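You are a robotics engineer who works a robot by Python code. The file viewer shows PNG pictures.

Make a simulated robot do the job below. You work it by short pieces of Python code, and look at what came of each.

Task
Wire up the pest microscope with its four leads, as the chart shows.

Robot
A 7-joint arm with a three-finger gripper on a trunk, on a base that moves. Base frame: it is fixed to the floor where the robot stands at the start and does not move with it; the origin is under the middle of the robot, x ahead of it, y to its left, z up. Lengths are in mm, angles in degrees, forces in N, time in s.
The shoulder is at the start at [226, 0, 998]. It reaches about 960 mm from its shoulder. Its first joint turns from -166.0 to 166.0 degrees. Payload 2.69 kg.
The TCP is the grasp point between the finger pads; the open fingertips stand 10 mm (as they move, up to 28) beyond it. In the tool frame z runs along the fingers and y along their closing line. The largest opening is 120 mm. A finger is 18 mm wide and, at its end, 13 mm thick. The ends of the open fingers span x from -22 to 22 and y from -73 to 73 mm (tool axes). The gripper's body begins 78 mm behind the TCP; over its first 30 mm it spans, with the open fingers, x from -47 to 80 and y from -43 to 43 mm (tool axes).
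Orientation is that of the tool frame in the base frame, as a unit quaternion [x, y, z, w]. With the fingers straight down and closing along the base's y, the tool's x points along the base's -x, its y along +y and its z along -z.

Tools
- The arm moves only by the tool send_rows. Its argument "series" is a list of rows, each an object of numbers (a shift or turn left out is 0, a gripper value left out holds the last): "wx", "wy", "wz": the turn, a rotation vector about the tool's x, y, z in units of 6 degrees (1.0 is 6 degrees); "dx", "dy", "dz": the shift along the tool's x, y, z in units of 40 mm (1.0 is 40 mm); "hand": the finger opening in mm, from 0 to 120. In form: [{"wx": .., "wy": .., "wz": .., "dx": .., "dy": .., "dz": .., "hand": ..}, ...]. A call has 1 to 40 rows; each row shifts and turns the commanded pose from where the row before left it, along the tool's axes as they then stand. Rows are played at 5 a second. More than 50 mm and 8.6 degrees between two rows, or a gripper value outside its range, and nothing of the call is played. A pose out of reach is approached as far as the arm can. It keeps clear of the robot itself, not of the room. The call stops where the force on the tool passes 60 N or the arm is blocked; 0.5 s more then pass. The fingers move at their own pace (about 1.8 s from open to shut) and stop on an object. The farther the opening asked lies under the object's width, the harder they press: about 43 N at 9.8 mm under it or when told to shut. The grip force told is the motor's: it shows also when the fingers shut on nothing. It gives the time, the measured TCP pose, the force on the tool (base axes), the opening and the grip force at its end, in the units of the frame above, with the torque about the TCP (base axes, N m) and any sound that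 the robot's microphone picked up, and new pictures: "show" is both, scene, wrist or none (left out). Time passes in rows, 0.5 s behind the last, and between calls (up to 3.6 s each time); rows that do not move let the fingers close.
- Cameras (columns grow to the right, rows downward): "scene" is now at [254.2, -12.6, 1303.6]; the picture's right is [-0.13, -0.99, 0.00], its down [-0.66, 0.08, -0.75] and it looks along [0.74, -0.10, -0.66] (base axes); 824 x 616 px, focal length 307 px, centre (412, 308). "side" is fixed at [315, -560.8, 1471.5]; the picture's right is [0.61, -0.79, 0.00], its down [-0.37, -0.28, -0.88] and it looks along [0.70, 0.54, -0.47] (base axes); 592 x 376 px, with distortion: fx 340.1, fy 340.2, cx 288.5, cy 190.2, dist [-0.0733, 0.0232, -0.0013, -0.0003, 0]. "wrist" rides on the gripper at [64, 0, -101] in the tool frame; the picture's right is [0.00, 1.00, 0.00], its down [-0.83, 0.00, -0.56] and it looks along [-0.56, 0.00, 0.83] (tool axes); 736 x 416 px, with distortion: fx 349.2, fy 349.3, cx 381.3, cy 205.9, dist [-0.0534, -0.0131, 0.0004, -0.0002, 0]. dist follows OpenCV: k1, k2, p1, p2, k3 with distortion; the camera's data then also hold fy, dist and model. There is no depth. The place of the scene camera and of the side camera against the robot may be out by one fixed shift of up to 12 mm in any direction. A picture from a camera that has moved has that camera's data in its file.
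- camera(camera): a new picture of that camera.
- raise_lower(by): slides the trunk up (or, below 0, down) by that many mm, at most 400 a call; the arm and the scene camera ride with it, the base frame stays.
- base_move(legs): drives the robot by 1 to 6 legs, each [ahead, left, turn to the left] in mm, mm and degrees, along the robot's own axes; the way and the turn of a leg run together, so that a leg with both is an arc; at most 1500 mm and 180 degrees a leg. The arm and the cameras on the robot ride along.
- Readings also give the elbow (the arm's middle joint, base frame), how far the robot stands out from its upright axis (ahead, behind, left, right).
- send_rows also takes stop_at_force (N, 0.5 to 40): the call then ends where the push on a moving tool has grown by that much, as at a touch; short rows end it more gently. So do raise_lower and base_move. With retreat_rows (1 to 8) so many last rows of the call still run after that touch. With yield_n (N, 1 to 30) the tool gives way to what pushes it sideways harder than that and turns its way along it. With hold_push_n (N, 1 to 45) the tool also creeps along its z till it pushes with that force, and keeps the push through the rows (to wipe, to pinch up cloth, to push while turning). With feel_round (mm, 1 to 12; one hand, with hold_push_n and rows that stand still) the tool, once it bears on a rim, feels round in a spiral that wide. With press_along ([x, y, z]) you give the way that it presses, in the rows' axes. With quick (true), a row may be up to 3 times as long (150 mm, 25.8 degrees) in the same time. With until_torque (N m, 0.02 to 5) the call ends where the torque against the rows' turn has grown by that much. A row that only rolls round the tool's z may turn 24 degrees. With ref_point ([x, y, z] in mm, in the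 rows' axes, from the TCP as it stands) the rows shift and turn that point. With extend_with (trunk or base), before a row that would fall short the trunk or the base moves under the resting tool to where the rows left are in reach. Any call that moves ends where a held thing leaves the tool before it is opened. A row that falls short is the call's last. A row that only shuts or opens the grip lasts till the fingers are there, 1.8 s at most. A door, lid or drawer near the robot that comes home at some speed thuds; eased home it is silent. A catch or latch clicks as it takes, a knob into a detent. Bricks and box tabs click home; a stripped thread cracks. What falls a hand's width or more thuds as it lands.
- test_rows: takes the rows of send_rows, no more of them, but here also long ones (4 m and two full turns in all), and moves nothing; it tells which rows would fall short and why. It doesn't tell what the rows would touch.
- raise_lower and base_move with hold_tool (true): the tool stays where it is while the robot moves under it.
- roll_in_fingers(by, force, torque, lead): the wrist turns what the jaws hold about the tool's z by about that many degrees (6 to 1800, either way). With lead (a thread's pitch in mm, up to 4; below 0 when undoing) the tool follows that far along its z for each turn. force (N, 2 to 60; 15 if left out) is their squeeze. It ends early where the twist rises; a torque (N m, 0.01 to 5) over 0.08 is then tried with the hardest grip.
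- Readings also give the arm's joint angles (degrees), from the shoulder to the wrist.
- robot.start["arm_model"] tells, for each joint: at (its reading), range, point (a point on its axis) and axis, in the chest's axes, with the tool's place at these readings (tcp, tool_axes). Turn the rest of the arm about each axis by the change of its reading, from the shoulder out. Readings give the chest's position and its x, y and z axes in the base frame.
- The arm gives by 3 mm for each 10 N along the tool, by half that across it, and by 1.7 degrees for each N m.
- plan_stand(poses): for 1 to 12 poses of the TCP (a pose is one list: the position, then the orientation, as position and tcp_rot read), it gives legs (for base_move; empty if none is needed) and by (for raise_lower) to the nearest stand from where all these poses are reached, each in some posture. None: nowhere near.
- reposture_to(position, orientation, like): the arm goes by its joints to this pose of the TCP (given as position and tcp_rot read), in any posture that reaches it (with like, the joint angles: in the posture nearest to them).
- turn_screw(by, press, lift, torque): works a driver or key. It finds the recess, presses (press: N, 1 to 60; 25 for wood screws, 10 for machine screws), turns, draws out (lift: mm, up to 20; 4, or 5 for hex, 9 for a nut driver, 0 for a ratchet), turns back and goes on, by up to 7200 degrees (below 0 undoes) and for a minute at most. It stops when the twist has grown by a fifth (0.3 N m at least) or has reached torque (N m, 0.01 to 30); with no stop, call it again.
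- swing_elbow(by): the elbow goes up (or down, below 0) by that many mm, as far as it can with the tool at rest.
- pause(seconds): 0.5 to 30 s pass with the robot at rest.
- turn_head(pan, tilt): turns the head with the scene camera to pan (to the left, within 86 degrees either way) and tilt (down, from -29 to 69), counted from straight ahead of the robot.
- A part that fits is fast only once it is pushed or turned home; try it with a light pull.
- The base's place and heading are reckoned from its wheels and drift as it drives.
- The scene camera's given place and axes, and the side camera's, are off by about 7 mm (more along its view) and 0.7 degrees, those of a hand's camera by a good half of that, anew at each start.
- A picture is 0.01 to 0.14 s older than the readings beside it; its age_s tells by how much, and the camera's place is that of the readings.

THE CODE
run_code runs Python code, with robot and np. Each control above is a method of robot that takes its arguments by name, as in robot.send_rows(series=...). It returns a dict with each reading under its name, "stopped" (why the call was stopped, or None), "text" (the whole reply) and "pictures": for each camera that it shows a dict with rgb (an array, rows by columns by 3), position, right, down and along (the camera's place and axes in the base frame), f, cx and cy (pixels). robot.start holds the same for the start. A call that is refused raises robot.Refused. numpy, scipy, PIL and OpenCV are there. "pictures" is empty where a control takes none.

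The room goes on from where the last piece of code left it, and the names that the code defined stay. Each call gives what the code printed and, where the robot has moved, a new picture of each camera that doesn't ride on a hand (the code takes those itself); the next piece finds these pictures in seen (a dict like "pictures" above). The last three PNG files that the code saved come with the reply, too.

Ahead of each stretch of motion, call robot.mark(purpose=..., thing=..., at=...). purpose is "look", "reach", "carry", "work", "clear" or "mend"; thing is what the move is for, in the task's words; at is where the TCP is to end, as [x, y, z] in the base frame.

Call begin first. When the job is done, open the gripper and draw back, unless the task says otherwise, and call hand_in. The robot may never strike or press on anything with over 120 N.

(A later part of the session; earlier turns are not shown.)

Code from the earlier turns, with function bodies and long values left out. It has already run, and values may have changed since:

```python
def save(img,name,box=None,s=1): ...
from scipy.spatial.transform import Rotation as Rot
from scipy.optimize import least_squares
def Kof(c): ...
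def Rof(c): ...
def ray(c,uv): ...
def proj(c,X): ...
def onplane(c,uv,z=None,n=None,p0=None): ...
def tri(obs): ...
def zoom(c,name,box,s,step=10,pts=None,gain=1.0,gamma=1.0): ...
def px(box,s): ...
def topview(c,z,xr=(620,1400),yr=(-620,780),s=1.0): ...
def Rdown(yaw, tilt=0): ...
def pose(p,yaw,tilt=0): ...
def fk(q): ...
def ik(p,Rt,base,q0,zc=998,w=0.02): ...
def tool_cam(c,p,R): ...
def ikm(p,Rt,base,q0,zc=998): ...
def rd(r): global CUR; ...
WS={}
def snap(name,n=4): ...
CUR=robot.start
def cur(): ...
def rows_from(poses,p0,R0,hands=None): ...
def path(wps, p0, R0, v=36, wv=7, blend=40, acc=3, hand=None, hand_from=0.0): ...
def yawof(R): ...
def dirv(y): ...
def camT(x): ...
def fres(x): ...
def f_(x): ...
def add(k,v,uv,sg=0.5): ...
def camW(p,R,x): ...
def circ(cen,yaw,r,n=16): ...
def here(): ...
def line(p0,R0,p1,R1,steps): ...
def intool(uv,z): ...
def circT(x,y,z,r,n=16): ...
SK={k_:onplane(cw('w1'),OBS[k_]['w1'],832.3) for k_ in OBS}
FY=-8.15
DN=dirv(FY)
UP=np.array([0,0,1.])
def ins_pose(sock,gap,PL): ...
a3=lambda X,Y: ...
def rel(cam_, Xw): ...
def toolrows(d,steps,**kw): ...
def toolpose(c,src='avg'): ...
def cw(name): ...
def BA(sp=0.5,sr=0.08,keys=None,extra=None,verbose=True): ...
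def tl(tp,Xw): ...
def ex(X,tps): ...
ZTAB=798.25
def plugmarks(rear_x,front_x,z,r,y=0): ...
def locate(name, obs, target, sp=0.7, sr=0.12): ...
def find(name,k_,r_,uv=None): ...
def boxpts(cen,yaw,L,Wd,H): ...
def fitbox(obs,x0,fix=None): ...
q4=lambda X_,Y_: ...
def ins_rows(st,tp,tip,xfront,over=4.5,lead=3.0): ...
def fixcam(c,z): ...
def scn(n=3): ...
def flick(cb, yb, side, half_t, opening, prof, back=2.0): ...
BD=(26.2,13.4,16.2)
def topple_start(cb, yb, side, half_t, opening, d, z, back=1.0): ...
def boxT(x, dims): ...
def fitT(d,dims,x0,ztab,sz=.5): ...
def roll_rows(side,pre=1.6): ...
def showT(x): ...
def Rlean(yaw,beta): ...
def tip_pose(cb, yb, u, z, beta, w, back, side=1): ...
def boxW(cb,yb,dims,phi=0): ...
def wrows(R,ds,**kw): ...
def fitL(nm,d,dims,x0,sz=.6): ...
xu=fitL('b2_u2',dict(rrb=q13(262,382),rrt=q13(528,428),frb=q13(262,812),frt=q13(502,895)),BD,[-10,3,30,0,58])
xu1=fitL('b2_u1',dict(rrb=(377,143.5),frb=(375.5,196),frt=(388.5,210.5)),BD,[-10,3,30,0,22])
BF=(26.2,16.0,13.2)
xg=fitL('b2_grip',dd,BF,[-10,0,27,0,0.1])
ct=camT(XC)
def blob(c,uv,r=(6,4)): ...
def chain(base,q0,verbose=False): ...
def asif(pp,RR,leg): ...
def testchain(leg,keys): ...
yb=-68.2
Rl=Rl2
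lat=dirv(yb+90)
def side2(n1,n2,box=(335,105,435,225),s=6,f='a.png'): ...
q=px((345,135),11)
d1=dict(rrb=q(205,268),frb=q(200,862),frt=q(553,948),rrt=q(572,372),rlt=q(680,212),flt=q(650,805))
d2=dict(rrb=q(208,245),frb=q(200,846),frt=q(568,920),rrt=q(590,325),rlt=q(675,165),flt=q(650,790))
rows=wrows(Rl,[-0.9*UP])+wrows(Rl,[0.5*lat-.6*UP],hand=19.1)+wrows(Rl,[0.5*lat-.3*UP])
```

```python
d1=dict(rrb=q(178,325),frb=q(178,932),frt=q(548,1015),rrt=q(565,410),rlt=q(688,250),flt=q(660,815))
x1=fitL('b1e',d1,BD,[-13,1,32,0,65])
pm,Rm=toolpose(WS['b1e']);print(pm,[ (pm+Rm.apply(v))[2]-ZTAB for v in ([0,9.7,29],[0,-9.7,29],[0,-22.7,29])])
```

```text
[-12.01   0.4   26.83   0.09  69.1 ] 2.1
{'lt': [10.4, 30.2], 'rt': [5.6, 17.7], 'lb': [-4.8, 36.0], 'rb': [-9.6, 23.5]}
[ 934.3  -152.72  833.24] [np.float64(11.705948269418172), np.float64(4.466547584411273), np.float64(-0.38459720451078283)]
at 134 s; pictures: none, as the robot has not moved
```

```python
piv_t=np.array([-12,-4.8,36.0]);Pp=pm+Rl.apply(piv_t)
poses=[]
for be,dn,la in ((19,0,0),(13,.3,.2),(7,.9,.7),(2.5,1.9,1.5),(.5,3.2,2.5),(0,4.6,3.5),(0,5.9,4.5),(0,6.9,5.3),(0,7.6,5.8)):
    Rk=Rlean(yb,be);poses.append((Pp-dn*UP+la*lat-Rk.apply(piv_t),Rk))
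rows=[dict(hand=16.0)]+rows_from(poses,pm,Rl)
print(robot.test_rows(series=rows)['text'],poses[-1][0])
robot.mark(purpose='work',thing='second plug of the blue lead (press it flat between the fingers)',at=list(map(float,poses[-1][0])))
r=rd(robot.send_rows(series=rows,stop_at_force=22))
snap('b1f');zoom(WS['b1f'],'a.png',(345,135,425,230),11,gamma=.6)
```

```text
every row is in reach [ 952.53 -145.42  826.46]
{'stopped': 'stopped in row 6: the held thing left the tool; the commanded pose is now the measured one', 'clock': 135.7, 'position': [944.5, -149.4, 832.8], 'tcp_rot': [0.559, 0.828, 0.035, 0.025], 'force': [-0.5, -1.2, -0.3], 'moment': [0.01, 0.02, 0.01], 'grip_width': 16.3, 'gripper_force': 0.4, 'joint angles': [93.3, 100.7, -83.3, 129.5, -78.1, 83.6, -83.3], 'elbow': [592.0, -299.4, 1068.2], 'robot x, y, heading': [405.2, 84.1, -7.9], 'trunk travel left (down, up)': [-576.0, 37.0]}
   > stopped in row 6: the held thing left the tool; the commanded pose is now the measured one
b1f cam in tool [  67.12    0.01 -102.13] [-0.5544, 0.0015, 0.8323] [0.0042, 1.0001, 0.001]
at 136 s; pictures: scene, side, a.png
```

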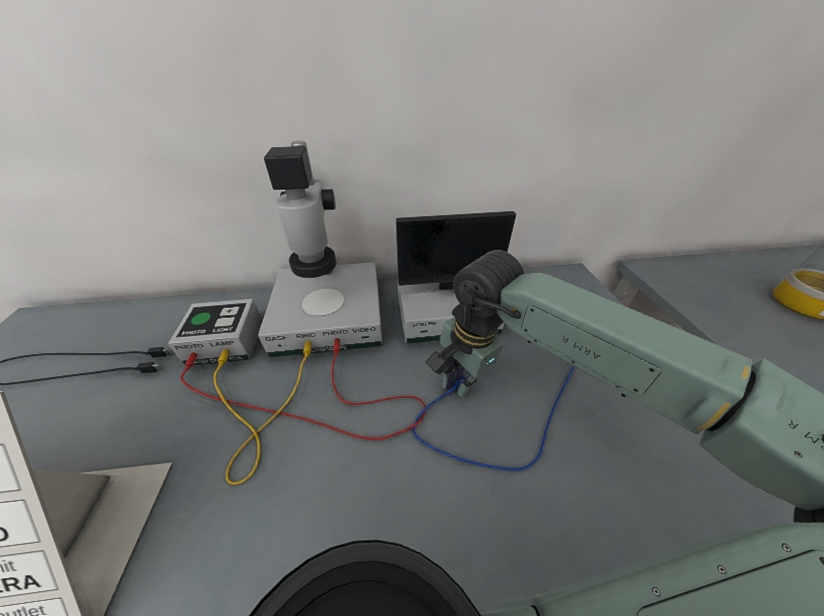

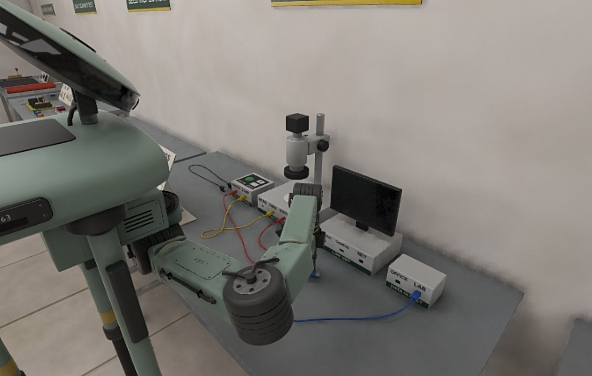

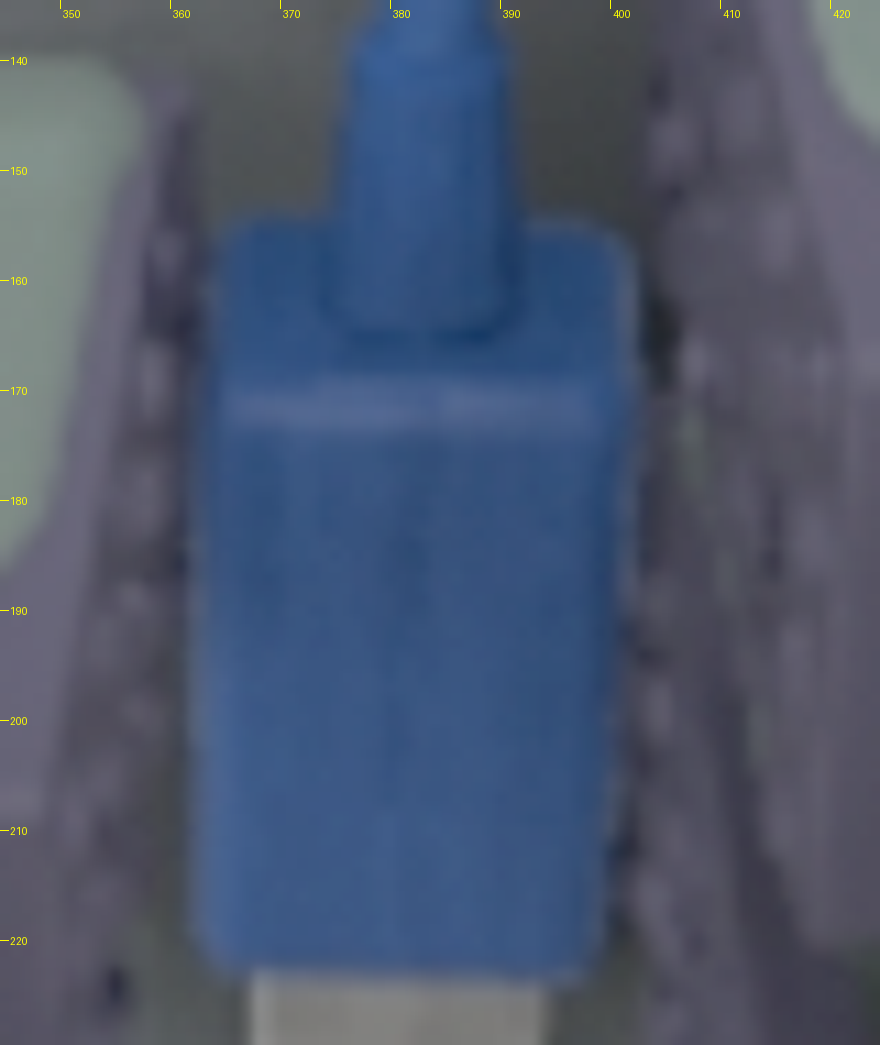

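```python
robot.mark(purpose='reach',thing='second plug of the blue lead (grip firmly)',at=list(map(float,CUR['position'])))
r=rd(robot.send_rows(series=[dict(hand=6)]))
snap('b1g');side2('b1g','b2_grip',box=(345,120,425,260),s=7.5)
B=boxT(xg,BF)
zoom(WS['b1g'],'b.png',(345,135,425,255),9,gamma=.6,pts=[proj(ct,v) for v in B.values()])
```

```text
{'stopped': None, 'clock': 136.8, 'position': [944.1, -148.9, 832.4], 'tcp_rot': [0.559, 0.828, 0.036, 0.024], 'force': [-0.8, -0.8, -0.5], 'moment': [0.03, 0.05, 0.04], 'grip_width': 15.8, 'gripper_force': 36.6, 'joint angles': [93.2, 100.7, -83.3, 129.5, -78.1, 83.5, -83.2], 'elbow': [594.6, -295.9, 1070.8], 'robot x, y, heading': [405.3, 84.2, -7.9], 'trunk travel left (down, up)': [-576.0, 37.0]}
   > mean force: [0.0, -0.17, -0.06]
b1g cam in tool [  66.72    0.45 -102.21] [-0.5568, 0.001, 0.8307] [0.0043, 1.0001, 0.0017]
at 137 s; pictures: scene, side, a.png, b.png
```

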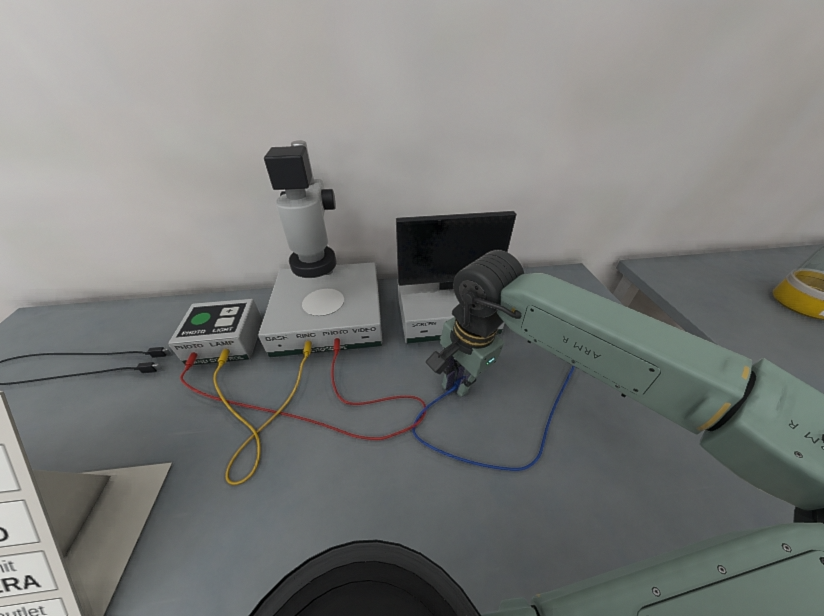

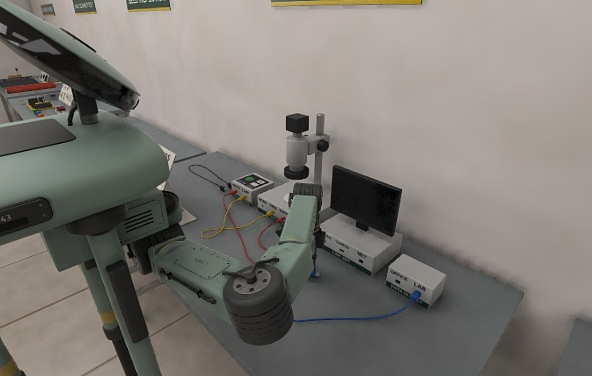

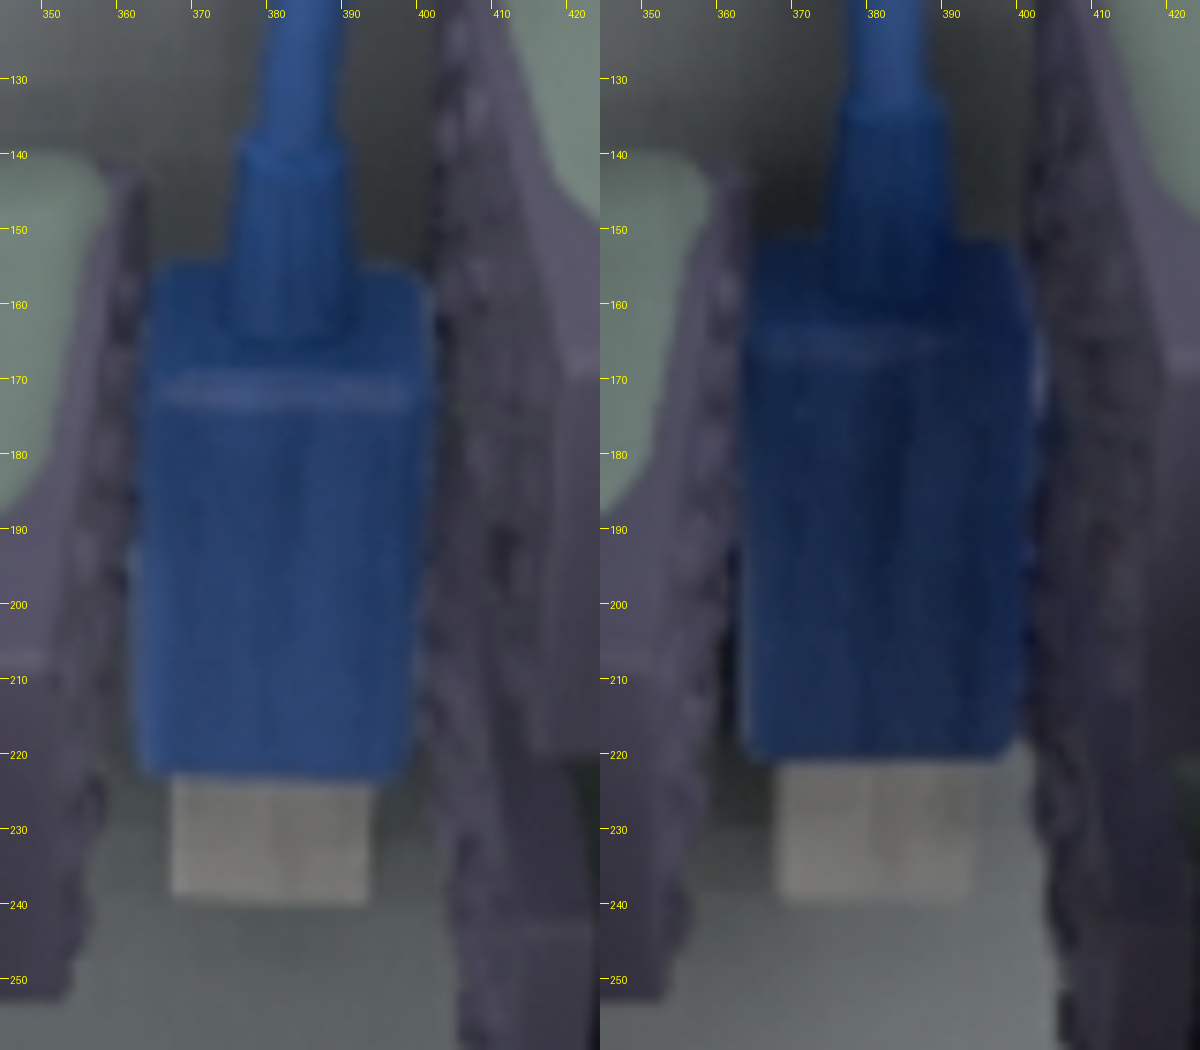

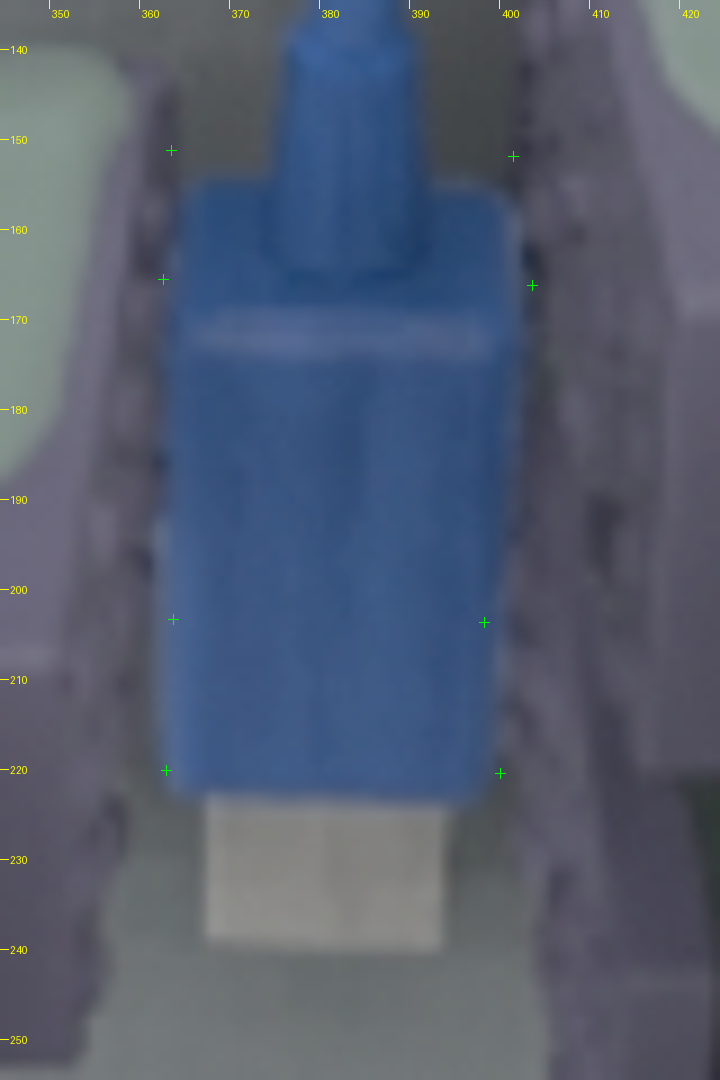

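```python
from scipy.ndimage import gaussian_filter1d, map_coordinates
def edge(nm,p_a,p_b,ch,sign=0,wid=3,sg=0.7,show=False):
    # sub-pixel edge on the line from p_a to p_b, averaged over +-wid px across
    im=WS[nm]['rgb'].astype(float);g=im@np.array(ch,float)
    p_a=np.array(p_a,float);p_b=np.array(p_b,float);L=np.linalg.norm(p_b-p_a);e=(p_b-p_a)/L;n_=np.array([-e[1],e[0]])
    t=np.arange(0,L,.1);pr=np.mean([map_coordinates(g,[(p_a[1]+e[1]*t+n_[1]*o),(p_a[0]+e[0]*t+n_[0]*o)],order=3) for o in np.arange(-wid,wid+.1,1)],0)
    dd=gaussian_filter1d(pr,sg*10,order=1,mode='nearest');dd=np.abs(dd) if sign==0 else dd*sign
    i=np.argmax(dd);return p_a+e*t[i]
LUM=[1/3,1/3,1/3];RED=[1,0,0];BLU=[-1,0,1]
snap('b1g',10)
E={}
for nm,o in (('b1g',dict(rb=155,ft=223,tp=239.7,bt=138)),('b2_grip',dict(rb=151.5,ft=220.6,tp=239.6,bt=133)),('b2_ins0',dict(rb=151.5,ft=220.6,tp=239.6,bt=133))):
    e={}
    e['rbR']=edge(nm,(370,o['rb']-4),(370,o['rb']+4),RED,-1,2);e['rbL']=edge(nm,(395,o['rb']-4),(395,o['rb']+4),RED,-1,1)
    e['ftR']=edge(nm,(374,o['ft']-4),(374,o['ft']+4),RED,1,3);e['ftL']=edge(nm,(387,o['ft']-4),(387,o['ft']+4),RED,1,3)
    e['tpR']=edge(nm,(374,o['tp']-4),(374,o['tp']+4),[1,0,-.6],0,3);e['tpL']=edge(nm,(387,o['tp']-4),(387,o['tp']+4),[1,0,-.6],0,3)
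    e['mR']=edge(nm,(363.5,231),(372,231),[1,0,-.5],1,4);e['mL']=edge(nm,(389,231),(398,231),[1,0,-.5],-1,4)
    e['bR']=edge(nm,(358,213),(366,213),BLU,1,3);e['bL']=edge(nm,(395,213),(404,213),BLU,-1,3)
    E[nm]=e;print(nm,{k_:np.round(v,2).tolist() for k_,v in e.items()})
    print('  metal w',e['mL'][0]-e['mR'][0],'body w',e['bL'][0]-e['bR'][0])
side2('b1g','b2_ins0',box=(355,120,410,250),s=9)
```

```text
b1g cam in tool [  66.72    0.45 -102.21] [-0.5568, 0.001, 0.8307] [0.0043, 1.0001, 0.0017]
b1g {'rbR': [370.0, 154.4], 'rbL': [395.0, 155.9], 'ftR': [374.0, 223.3], 'ftL': [387.0, 223.9], 'tpR': [374.0, 239.5], 'tpL': [387.0, 240.1], 'mR': [367.4, 231.0], 'mL': [393.7, 231.0], 'bR': [362.6, 213.0], 'bL': [399.3, 213.0]}
  metal w 26.30000000000001 body w 36.69999999999999
b2_grip {'rbR': [370.0, 151.4], 'rbL': [395.0, 151.4], 'ftR': [374.0, 221.1], 'ftL': [387.0, 221.0], 'tpR': [374.0, 239.5], 'tpL': [387.0, 239.8], 'mR': [368.1, 231.0], 'mL': [394.7, 231.0], 'bR': [363.6, 213.0], 'bL': [400.8, 213.0]}
  metal w 26.599999999999966 body w 37.19999999999999
b2_ins0 {'rbR': [370.0, 151.4], 'rbL': [395.0, 151.5], 'ftR': [374.0, 221.1], 'ftL': [387.0, 221.1], 'tpR': [374.0, 239.3], 'tpL': [387.0, 239.1], 'mR': [367.8, 231.0], 'mL': [396.5, 231.0], 'bR': [363.3, 213.0], 'bL': [400.1, 213.0]}
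  metal w 28.69999999999999 body w 36.80000000000001
at 137 s; pictures: a.png
```

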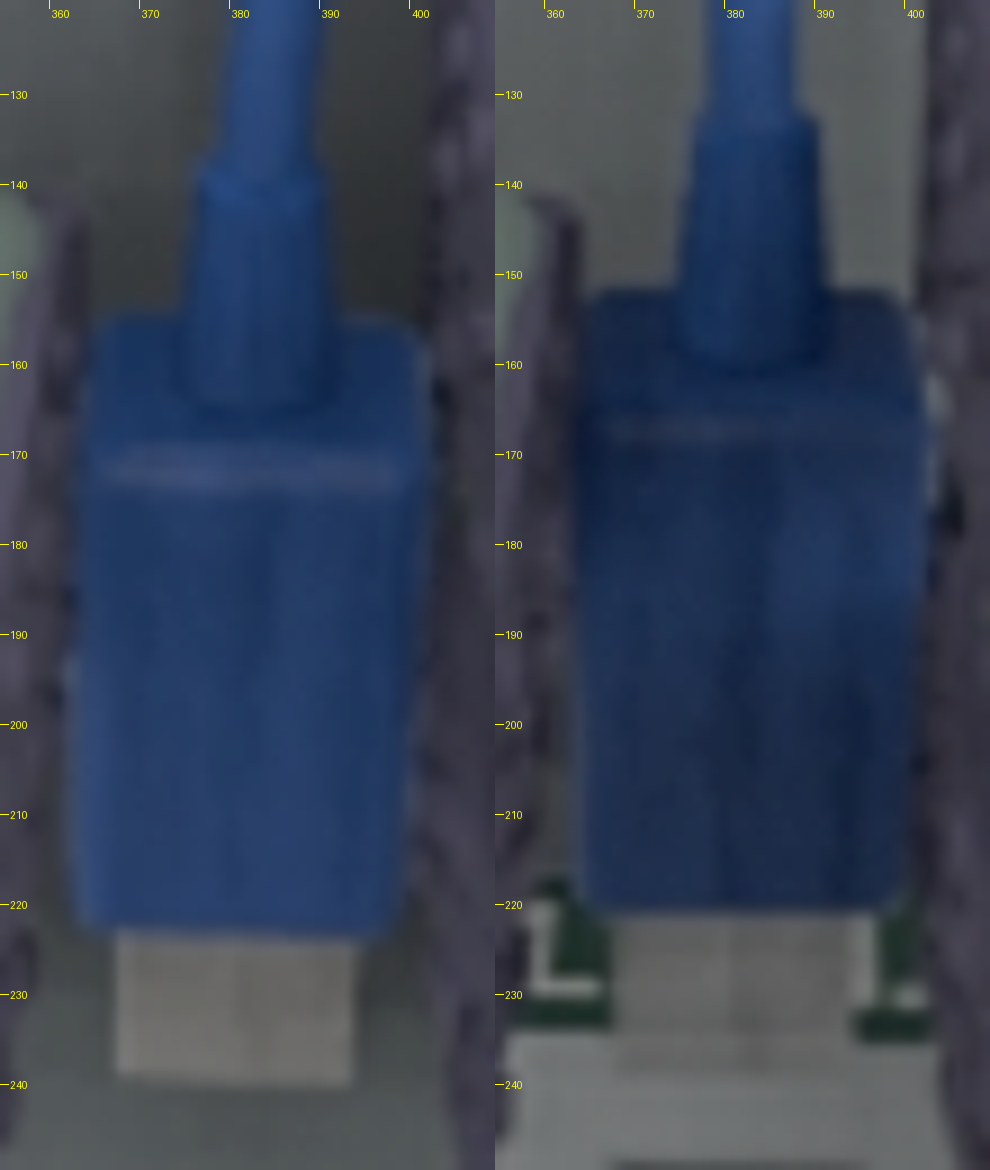

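```python
def plugT(x,pts):
    # x=[cx,cy,cz,yaw,roll,pitch(nose down +)]; pts (ahead,left,up) -> tool frame
    Rr=Rot.from_euler('z',-x[3],degrees=True)*Rot.from_euler('y',x[5],degrees=True)*Rot.from_euler('x',x[4],degrees=True)
    pts=np.atleast_2d(np.array(pts,float));return np.array(x[:3])+Rr.apply(pts*[-1,1,-1])
print(plugT([0,0,0,0,0,10],[[10,0,0]]))
x_ref=np.r_[xg,0]
feat=[((-24,0,0),137-132.3,.6),((-13.1,0,3.5),165.3-160.5,.5),((-13.1,0,-6.6),155.15-151.4,.25),((-13.1,0,6.6),171.7-166.6,.7),((13.1,0,6.6),223.6-221.05,.2),((26,0,4.1),239.8-239.5,.25)]
def wid(x,a,h,w): u=proj(ct,plugT(x,[[a,-w/2,h],[a,w/2,h]]));return u[1,0]-u[0,0],u[:,0].mean()
pm,Rm=toolpose(WS['b1g'])
def fun(z,sz):
    x=np.array([z[0],z[1],z[2],z[3],0.85,z[4]]);res=[]
    for pt,dv,sg in feat: res.append((proj(ct,plugT(x,pt))[1]-proj(ct,plugT(x_ref,pt))[1]-dv)/sg)
    for (a,h,w),dw,du in (((19,4.1,11.7),-.3,380.55-381.4),((8,5.6,16),-.3,380.95-381.95),((-24,0,6),0,383.3-383.2),((-13.1,-3,16),0,382.8-382.6)):
        w1,u1=wid(x,a,h,w);w0,u0=wid(x_ref,a,h,w)
        if a>0: res.append((w1-w0-dw)/.25)
        res.append((u1-u0-du)/.25)
    low=(pm+Rm.apply(plugT(x,[[12.6,-7.5,-6.6]])))[0,2]-ZTAB
    res.append(low/sz);return np.array(res)
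for sz in (100,.7):
    s=least_squares(fun,[-12,0,26,-1,5],args=(sz,));z=s.x;x=np.array([z[0],z[1],z[2],z[3],0.85,z[4]])
    print(z,np.round(s.fun,1),'low',s.fun[-1]*sz,'sd',np.sqrt(np.diag(np.linalg.inv(s.jac.T@s.jac))));print(' tip',plugT(x,[[26,0,0],[13.1,0,0]]))
xb1=x
```

```text
[[-9.85  0.    1.74]]
[-12.74  -0.27  27.42  -1.56   3.65] [ 1.3  0.5 -1.3  0.7 -0.7  1.1 -0.3 -0.5 -0.6  1.1  0.6 -1.2 -0. ] low -0.4742667362711473 sd [0.33 0.05 0.55 0.18 0.57]
 tip [[-38.67  -0.97  29.07]
 [-25.81  -0.62  28.25]]
[-12.64  -0.27  27.25  -1.56   3.76] [ 1.3  0.5 -1.5  0.7 -0.6  1.1 -0.2 -0.5 -0.4  1.1  0.6 -1.2 -0.5] low -0.3285499098957416 sd [0.28 0.05 0.46 0.18 0.53]
 tip [[-38.57  -0.97  28.95]
 [-25.7   -0.62  28.11]]
at 137 s; pictures: none, as the robot has not moved
```

```python
xb1=np.array([-12.65,-0.2,27.3,-1.5,-1.3,3.7])
def RrT(x): return Rot.from_euler('z',-x[3],degrees=True)*Rot.from_euler('y',x[5],degrees=True)*Rot.from_euler('x',x[4],degrees=True)
def ins_pose2(sock,gap,x,atip):
    R=Rdown(FY)*RrT(x).inv();return sock-gap*DN-R.apply(plugT(x,[[atip,0,0]])[0]),R
pg,Rg=ins_pose2(SK['l_net'],12,xb1,26)
p0=np.array(CUR['position']);R0=Rot.from_quat(CUR['tcp_rot'])
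rows,poses=path([(p0+32*UP,R0),(pg-22*DN+5*UP,Rg),(pg,Rg)],p0,R0,v=26,wv=6.5,blend=[20,18])
t=robot.test_rows(series=rows);print(pg,len(rows),t['text'])
if 'every row' in t['text']:
    robot.mark(purpose='carry',thing='second plug of the blue lead to Link unit NET',at=list(map(float,pg)))
    r=rd(robot.send_rows(series=rows));CMD=(pg,Rg)
    snap('b1h',6);c=cw('b1h');save(c['rgb'],'b.png',s=1.5)
    zoom(c,'a.png',(335,125,435,290),7,gamma=.75,pts=[proj(c,SK['l_net'])]+list(proj(ct,plugT(xb1,[[26,5.85,4.1],[26,-5.85,4.1],[13.1,8,6.6],[13.1,-8,6.6]]))))
```

```text
[1006.02 -253.15  860.43] 15 every row is in reach
{'stopped': None, 'clock': 140.4, 'position': [1005.1, -253.2, 862.3], 'tcp_rot': [0.056, 0.998, -0.019, 0.033], 'force': [0.5, 1.0, -0.4], 'moment': [0.04, -0.04, -0.01], 'grip_width': 15.8, 'gripper_force': 36.3, 'joint angles': [86.2, 98.0, -81.3, 108.3, -83.0, 92.8, -158.8], 'elbow': [636.7, -303.7, 1056.6], 'robot x, y, heading': [405.3, 84.2, -7.9], 'trunk travel left (down, up)': [-576.0, 37.0]}
b1h cam in tool [  64.8    -0.16 -100.89] [-0.5555, 0.0029, 0.8315] [0.0048, 1.0001, -0.0002]
at 140 s; pictures: scene, side, b.png, a.png
```

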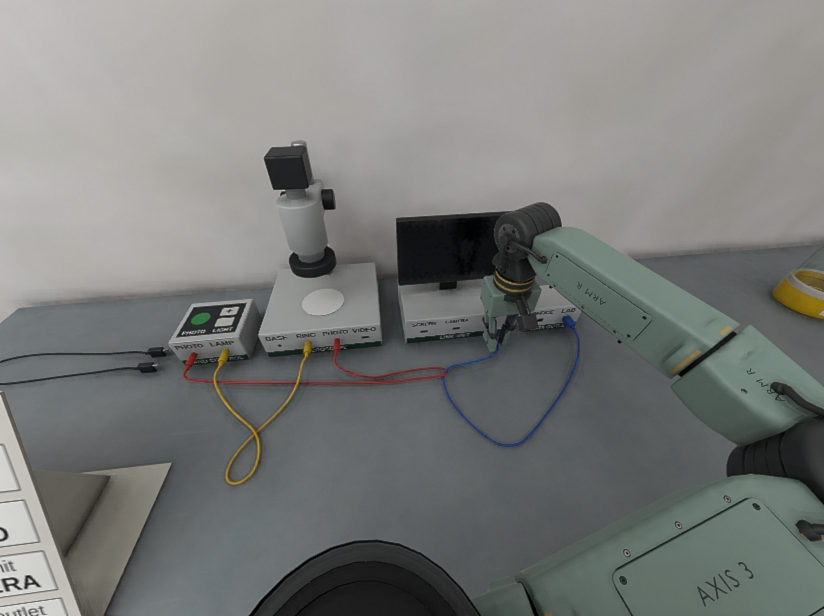

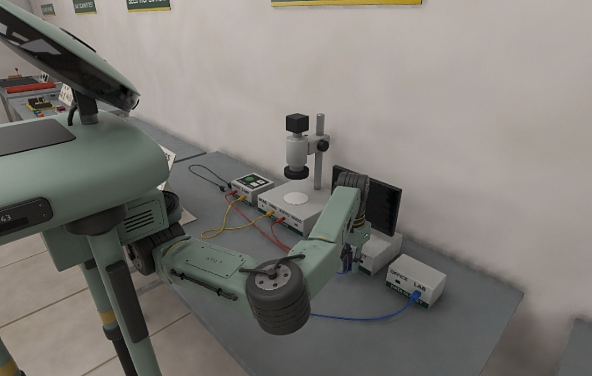

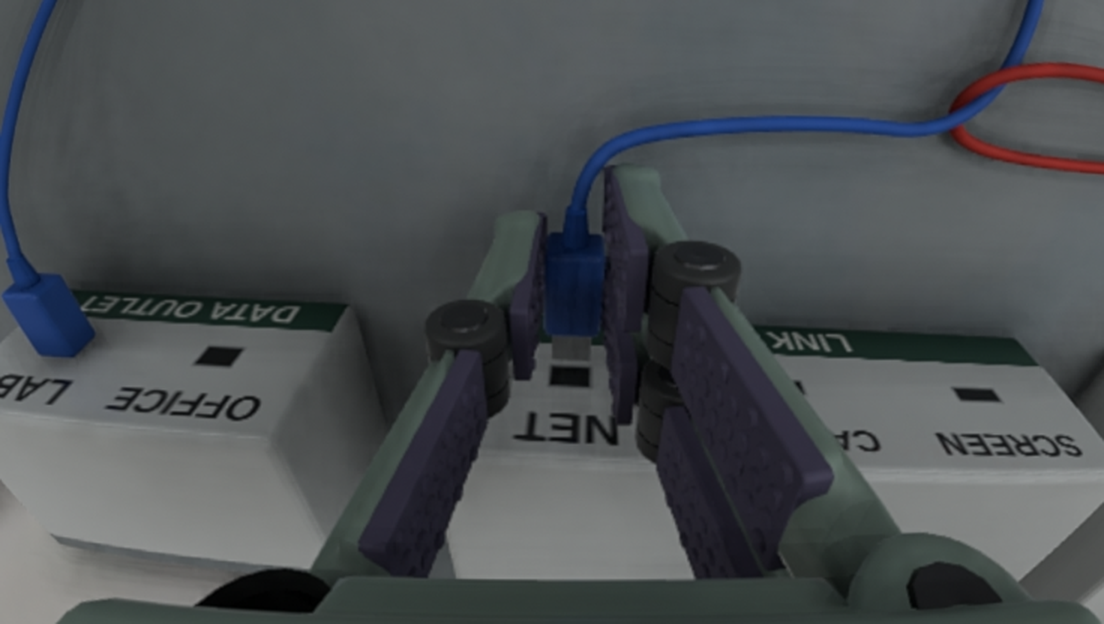

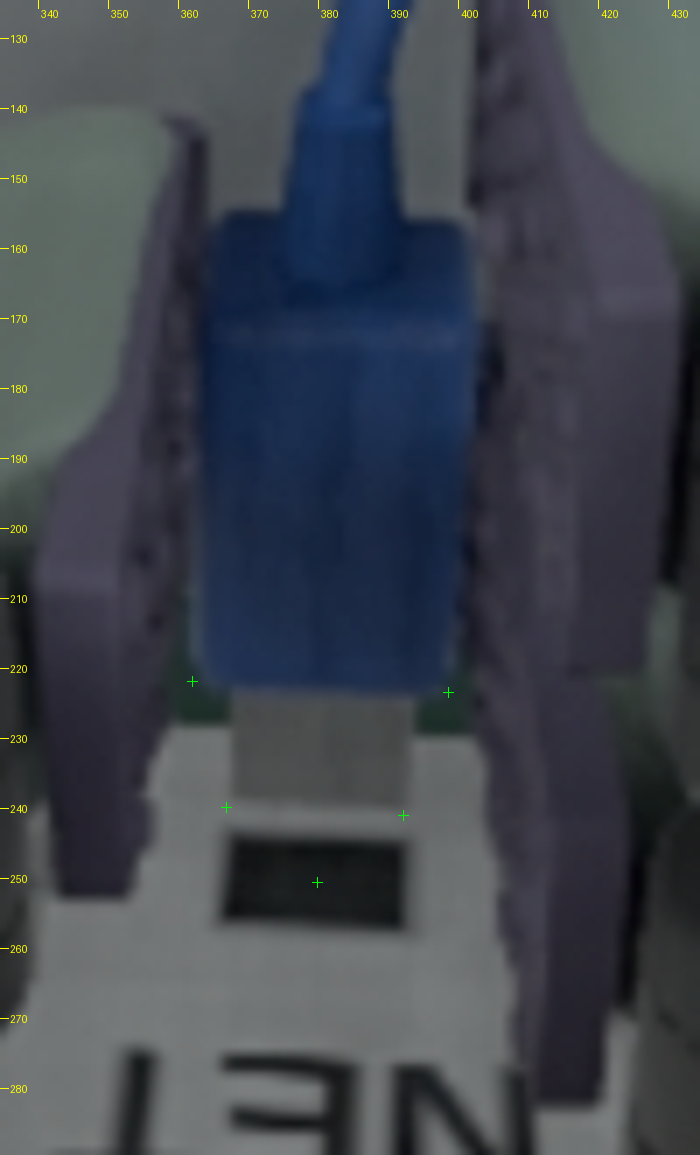

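```python
obs={'l_net':(blob(WS['b1h'],(379.5,250.5),(18,9)),0.6),'o_office':(find('b1h','o_office',(19,10)),0.6),'l_screen':(find('b1h','l_screen',(20,8)),0.6)}
print(obs['l_net'],proj(c,SK['l_net']))
st,tp=locate('b1h',obs,'l_net')
tipT=plugT(xb1,[[26,0,0]])[0];top=plugT(xb1,[[26,0,4.1]])[0]
dy=intool((380.5,239.7),top[2])[1]-top[1];print('tip',tipT,'dy',dy)
tipT[1]+=dy
rows,trav=ins_rows(st,tp,tipT,tipT[0]+12.9,over=4.5)
print(tp[0],CMD[0],np.degrees((CMD[1].inv()*tp[1]).as_rotvec()),trav)
```

```text
o_office [147.4 237.4] [145.75 237.2 ]
l_screen [649.  262.8] [650.53 262.75]
(array([379.69, 250.44]), 0.6) [379.89 250.52]
dpose [ 0.54 -0.02 -0.47 -0.01  0.01  0.  ] dsock [-0.04 -0.35  0.35] cost 1.8
tip [-38.59  -0.88  28.98] dy 0.46144578606366626
gap 12.0 offset [ 0.11 -0.06  1.51] depth 12.9
[1005.86 -253.37  861.78] [1006.02 -253.15  860.43] [ 0.58 -0.22 -0.19] 24.935779538103155
at 140 s; pictures: none, as the robot has not moved
```

```python
n=tp[1].inv().apply(DN);gap=(st-tipT)@n;off=st-tipT-gap*n
robot.mark(purpose='carry',thing='second plug of the blue lead into Link unit NET',at=list(map(float,tp[0]+25*DN-1.5*UP)))
r=rd(robot.send_rows(series=toolrows((gap-3)*n+0.85*off,[1.3,1])))
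snap('b1i',6);c=cw('b1i')
zoom(c,'a.png',(345,200,420,280),12,gamma=.75,pts=[proj(c,SK['l_net'])])
obs={'o_office':(find('b1i','o_office',(19,10)),0.6),'l_screen':(find('b1i','l_screen',(20,8)),0.6)}
```

```text
{'stopped': None, 'clock': 141.2, 'position': [1014.2, -255.2, 859.9], 'tcp_rot': [0.056, 0.998, -0.019, 0.032], 'force': [0.7, 0.9, -1.0], 'moment': [0.02, 0.02, 0.01], 'grip_width': 15.8, 'gripper_force': 36.0, 'joint angles': [84.9, 98.0, -81.8, 106.7, -83.2, 92.7, -159.0], 'elbow': [645.0, -303.9, 1052.9], 'robot x, y, heading': [405.3, 84.1, -7.9], 'trunk travel left (down, up)': [-576.0, 37.0]}
b1i cam in tool [  65.54    1.36 -101.45] [-0.5575, 0.0032, 0.8302] [0.0053, 1.0, -0.0003]
o_office [138.4 226.9] [137.41 225.64]
l_screen [659.7 253.4] [660.42 251.78]
at 141 s; pictures: scene, side, a.png
```

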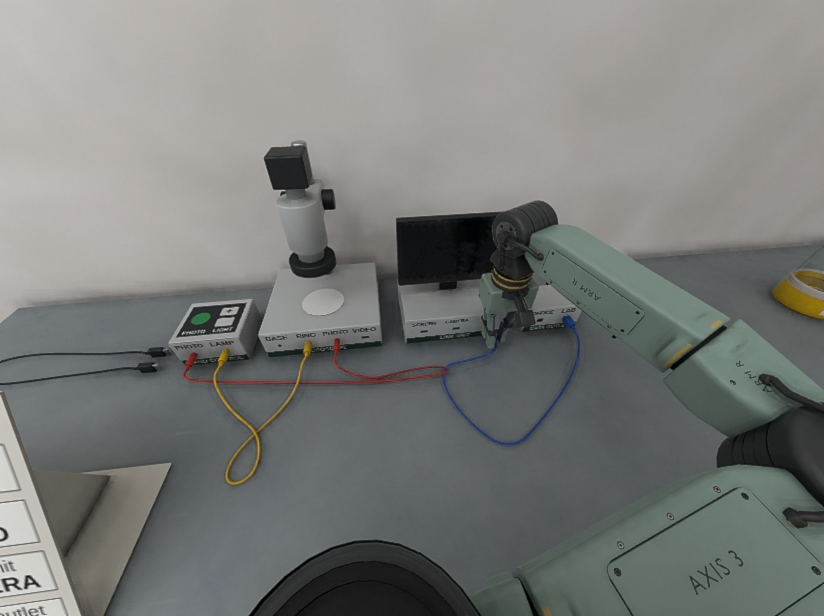

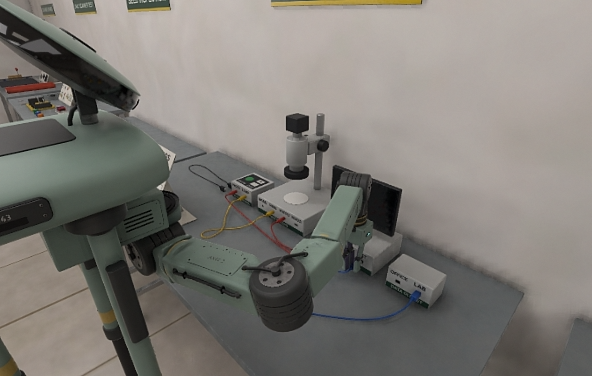

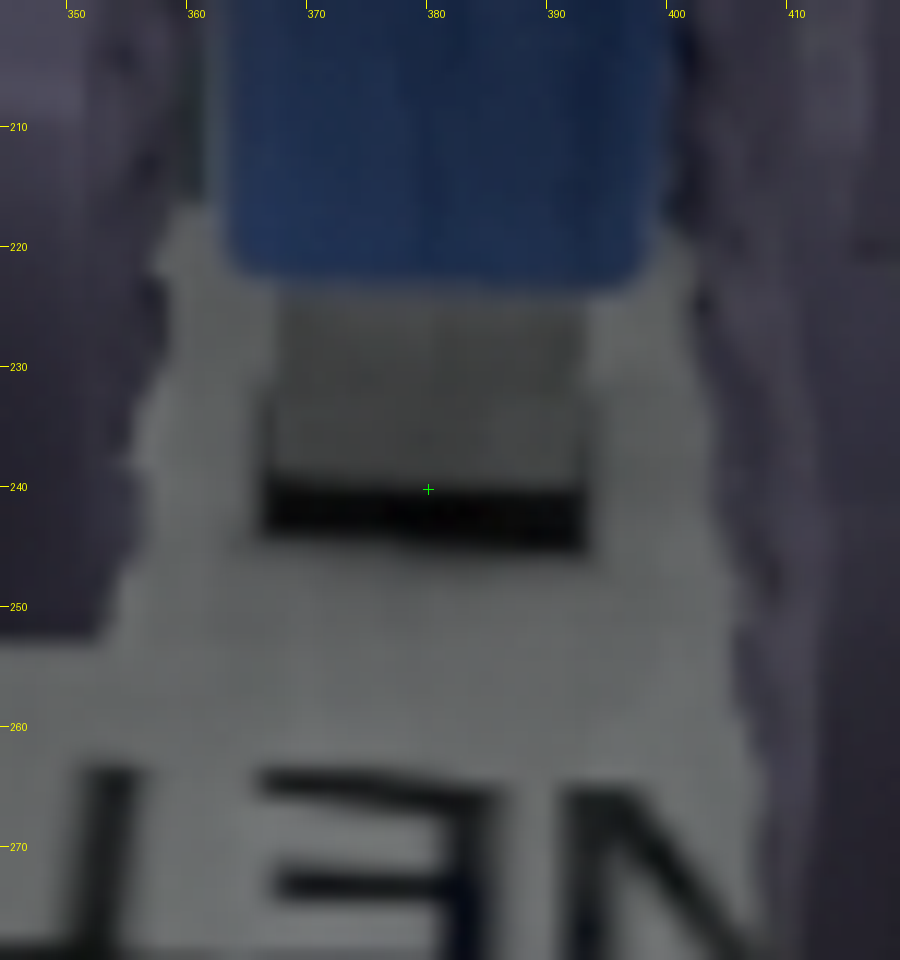

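```python
obs['l_net']=(np.array([379.85,238.5]),0.6)
st,tp=locate('b1i',obs,'l_net')
n=tp[1].inv().apply(DN);gap=(st-tipT)@n;off=st-tipT-gap*n;print(gap,off)
rest=gap+12.9+4.5;k_=int(np.ceil((rest-9)/2.5));steps=[(rest-9)/k_]*k_+[2,1.5,1.5,1,1]
if np.linalg.norm(off)<1.5:
    rows=toolrows(2*n+0.7*off,[1])+toolrows((rest-2)*n,steps)
    robot.mark(purpose='work',thing='second plug of the blue lead into Link unit NET (push home)',at=list(map(float,tp[0]+(gap+12.9)*DN)))
    r=rd(robot.send_rows(series=rows,stop_at_force=18))
    snap('b1j');zoom(WS['b1j'],'a.png',(335,125,435,290),6,gamma=.75);print(tp[0]+(gap+12.9)*DN)
```

```text
dpose [ 0.81  0.02  0.22  0.03 -0.02 -0.03] dsock [-0.19  0.18 -0.08] cost 2.5
2.786320222674293 [ 0.02 -0.31  0.1 ]
{'stopped': None, 'clock': 143.7, 'position': [1030.5, -256.0, 860.0], 'tcp_rot': [0.057, 0.998, -0.014, 0.025], 'force': [-14.6, 5.2, 0.0], 'moment': [0.08, 0.26, 0.04], 'grip_width': 16.3, 'gripper_force': 36.7, 'joint angles': [81.8, 98.0, -82.5, 102.7, -82.8, 93.3, -159.9], 'elbow': [666.1, -298.6, 1053.3], 'robot x, y, heading': [405.2, 84.2, -7.9], 'trunk travel left (down, up)': [-576.0, 37.0]}
   > heard: snap
b1j cam in tool [  65.16    0.42 -101.23] [-0.5556, 0.0021, 0.8314] [0.0068, 1.0, 0.0019]
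[1030.58 -256.75  860.38]
at 144 s; pictures: scene, side, a.png
```

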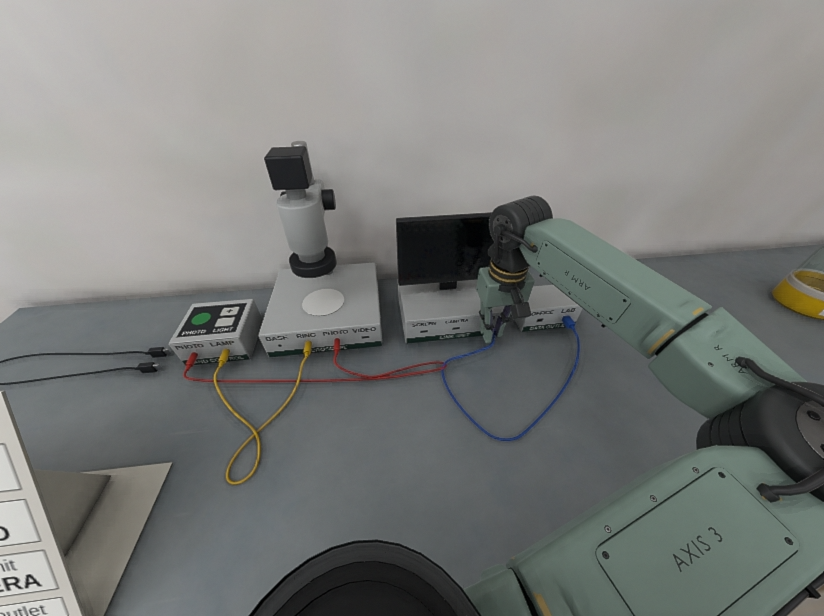

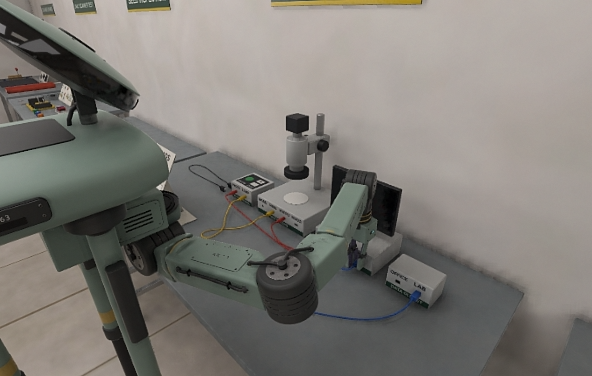

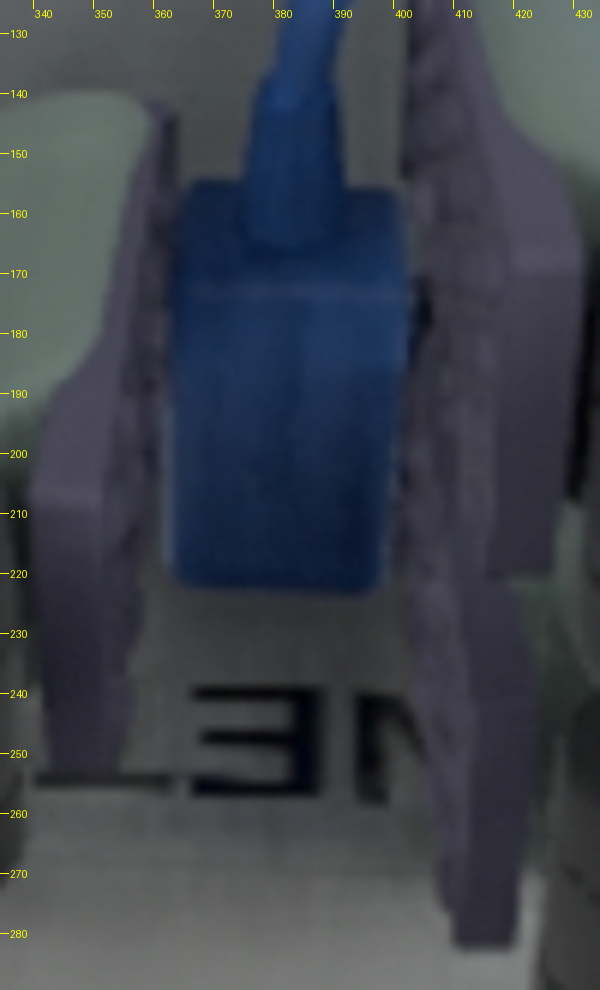

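```python
robot.mark(purpose='work',thing='blue lead plug in Link unit NET (light pull check)',at=list(map(float,np.array(CUR['position'])-1*DN)))
r=rd(robot.send_rows(series=toolrows(-6.0*n,[2,2,1.5])+[{},{}]))
snap('b1k',3)
S=scn(6)
zoom(S,'a.png',(110,330,200,390),12,gamma=.8)
topview(S,ZTAB+3,xr=(760,1300),yr=(-300,800),s=1.2).save('b.png')
zoom(WS['b1k'],'c.png',(335,125,435,290),4,gamma=.75)
```

```text
{'stopped': None, 'clock': 144.7, 'position': [1030.8, -256.0, 859.6], 'tcp_rot': [0.058, 0.998, -0.017, 0.034], 'force': [1.8, -1.0, 0.2], 'moment': [-0.02, -0.11, -0.04], 'grip_width': 16.3, 'gripper_force': 36.2, 'joint angles': [82.6, 97.9, -82.2, 103.9, -83.4, 92.5, -159.4], 'elbow': [660.4, -302.4, 1054.6], 'robot x, y, heading': [405.4, 84.1, -7.9], 'trunk travel left (down, up)': [-576.0, 37.0]}
   > mean force: [2.13, -0.73, 1.4]
b1k cam in tool [  65.92    0.01 -101.39] [-0.5557, 0.0039, 0.8314] [0.0063, 1.0, -0.0006]
at 145 s; pictures: scene, side, a.png, b.png, c.png
```

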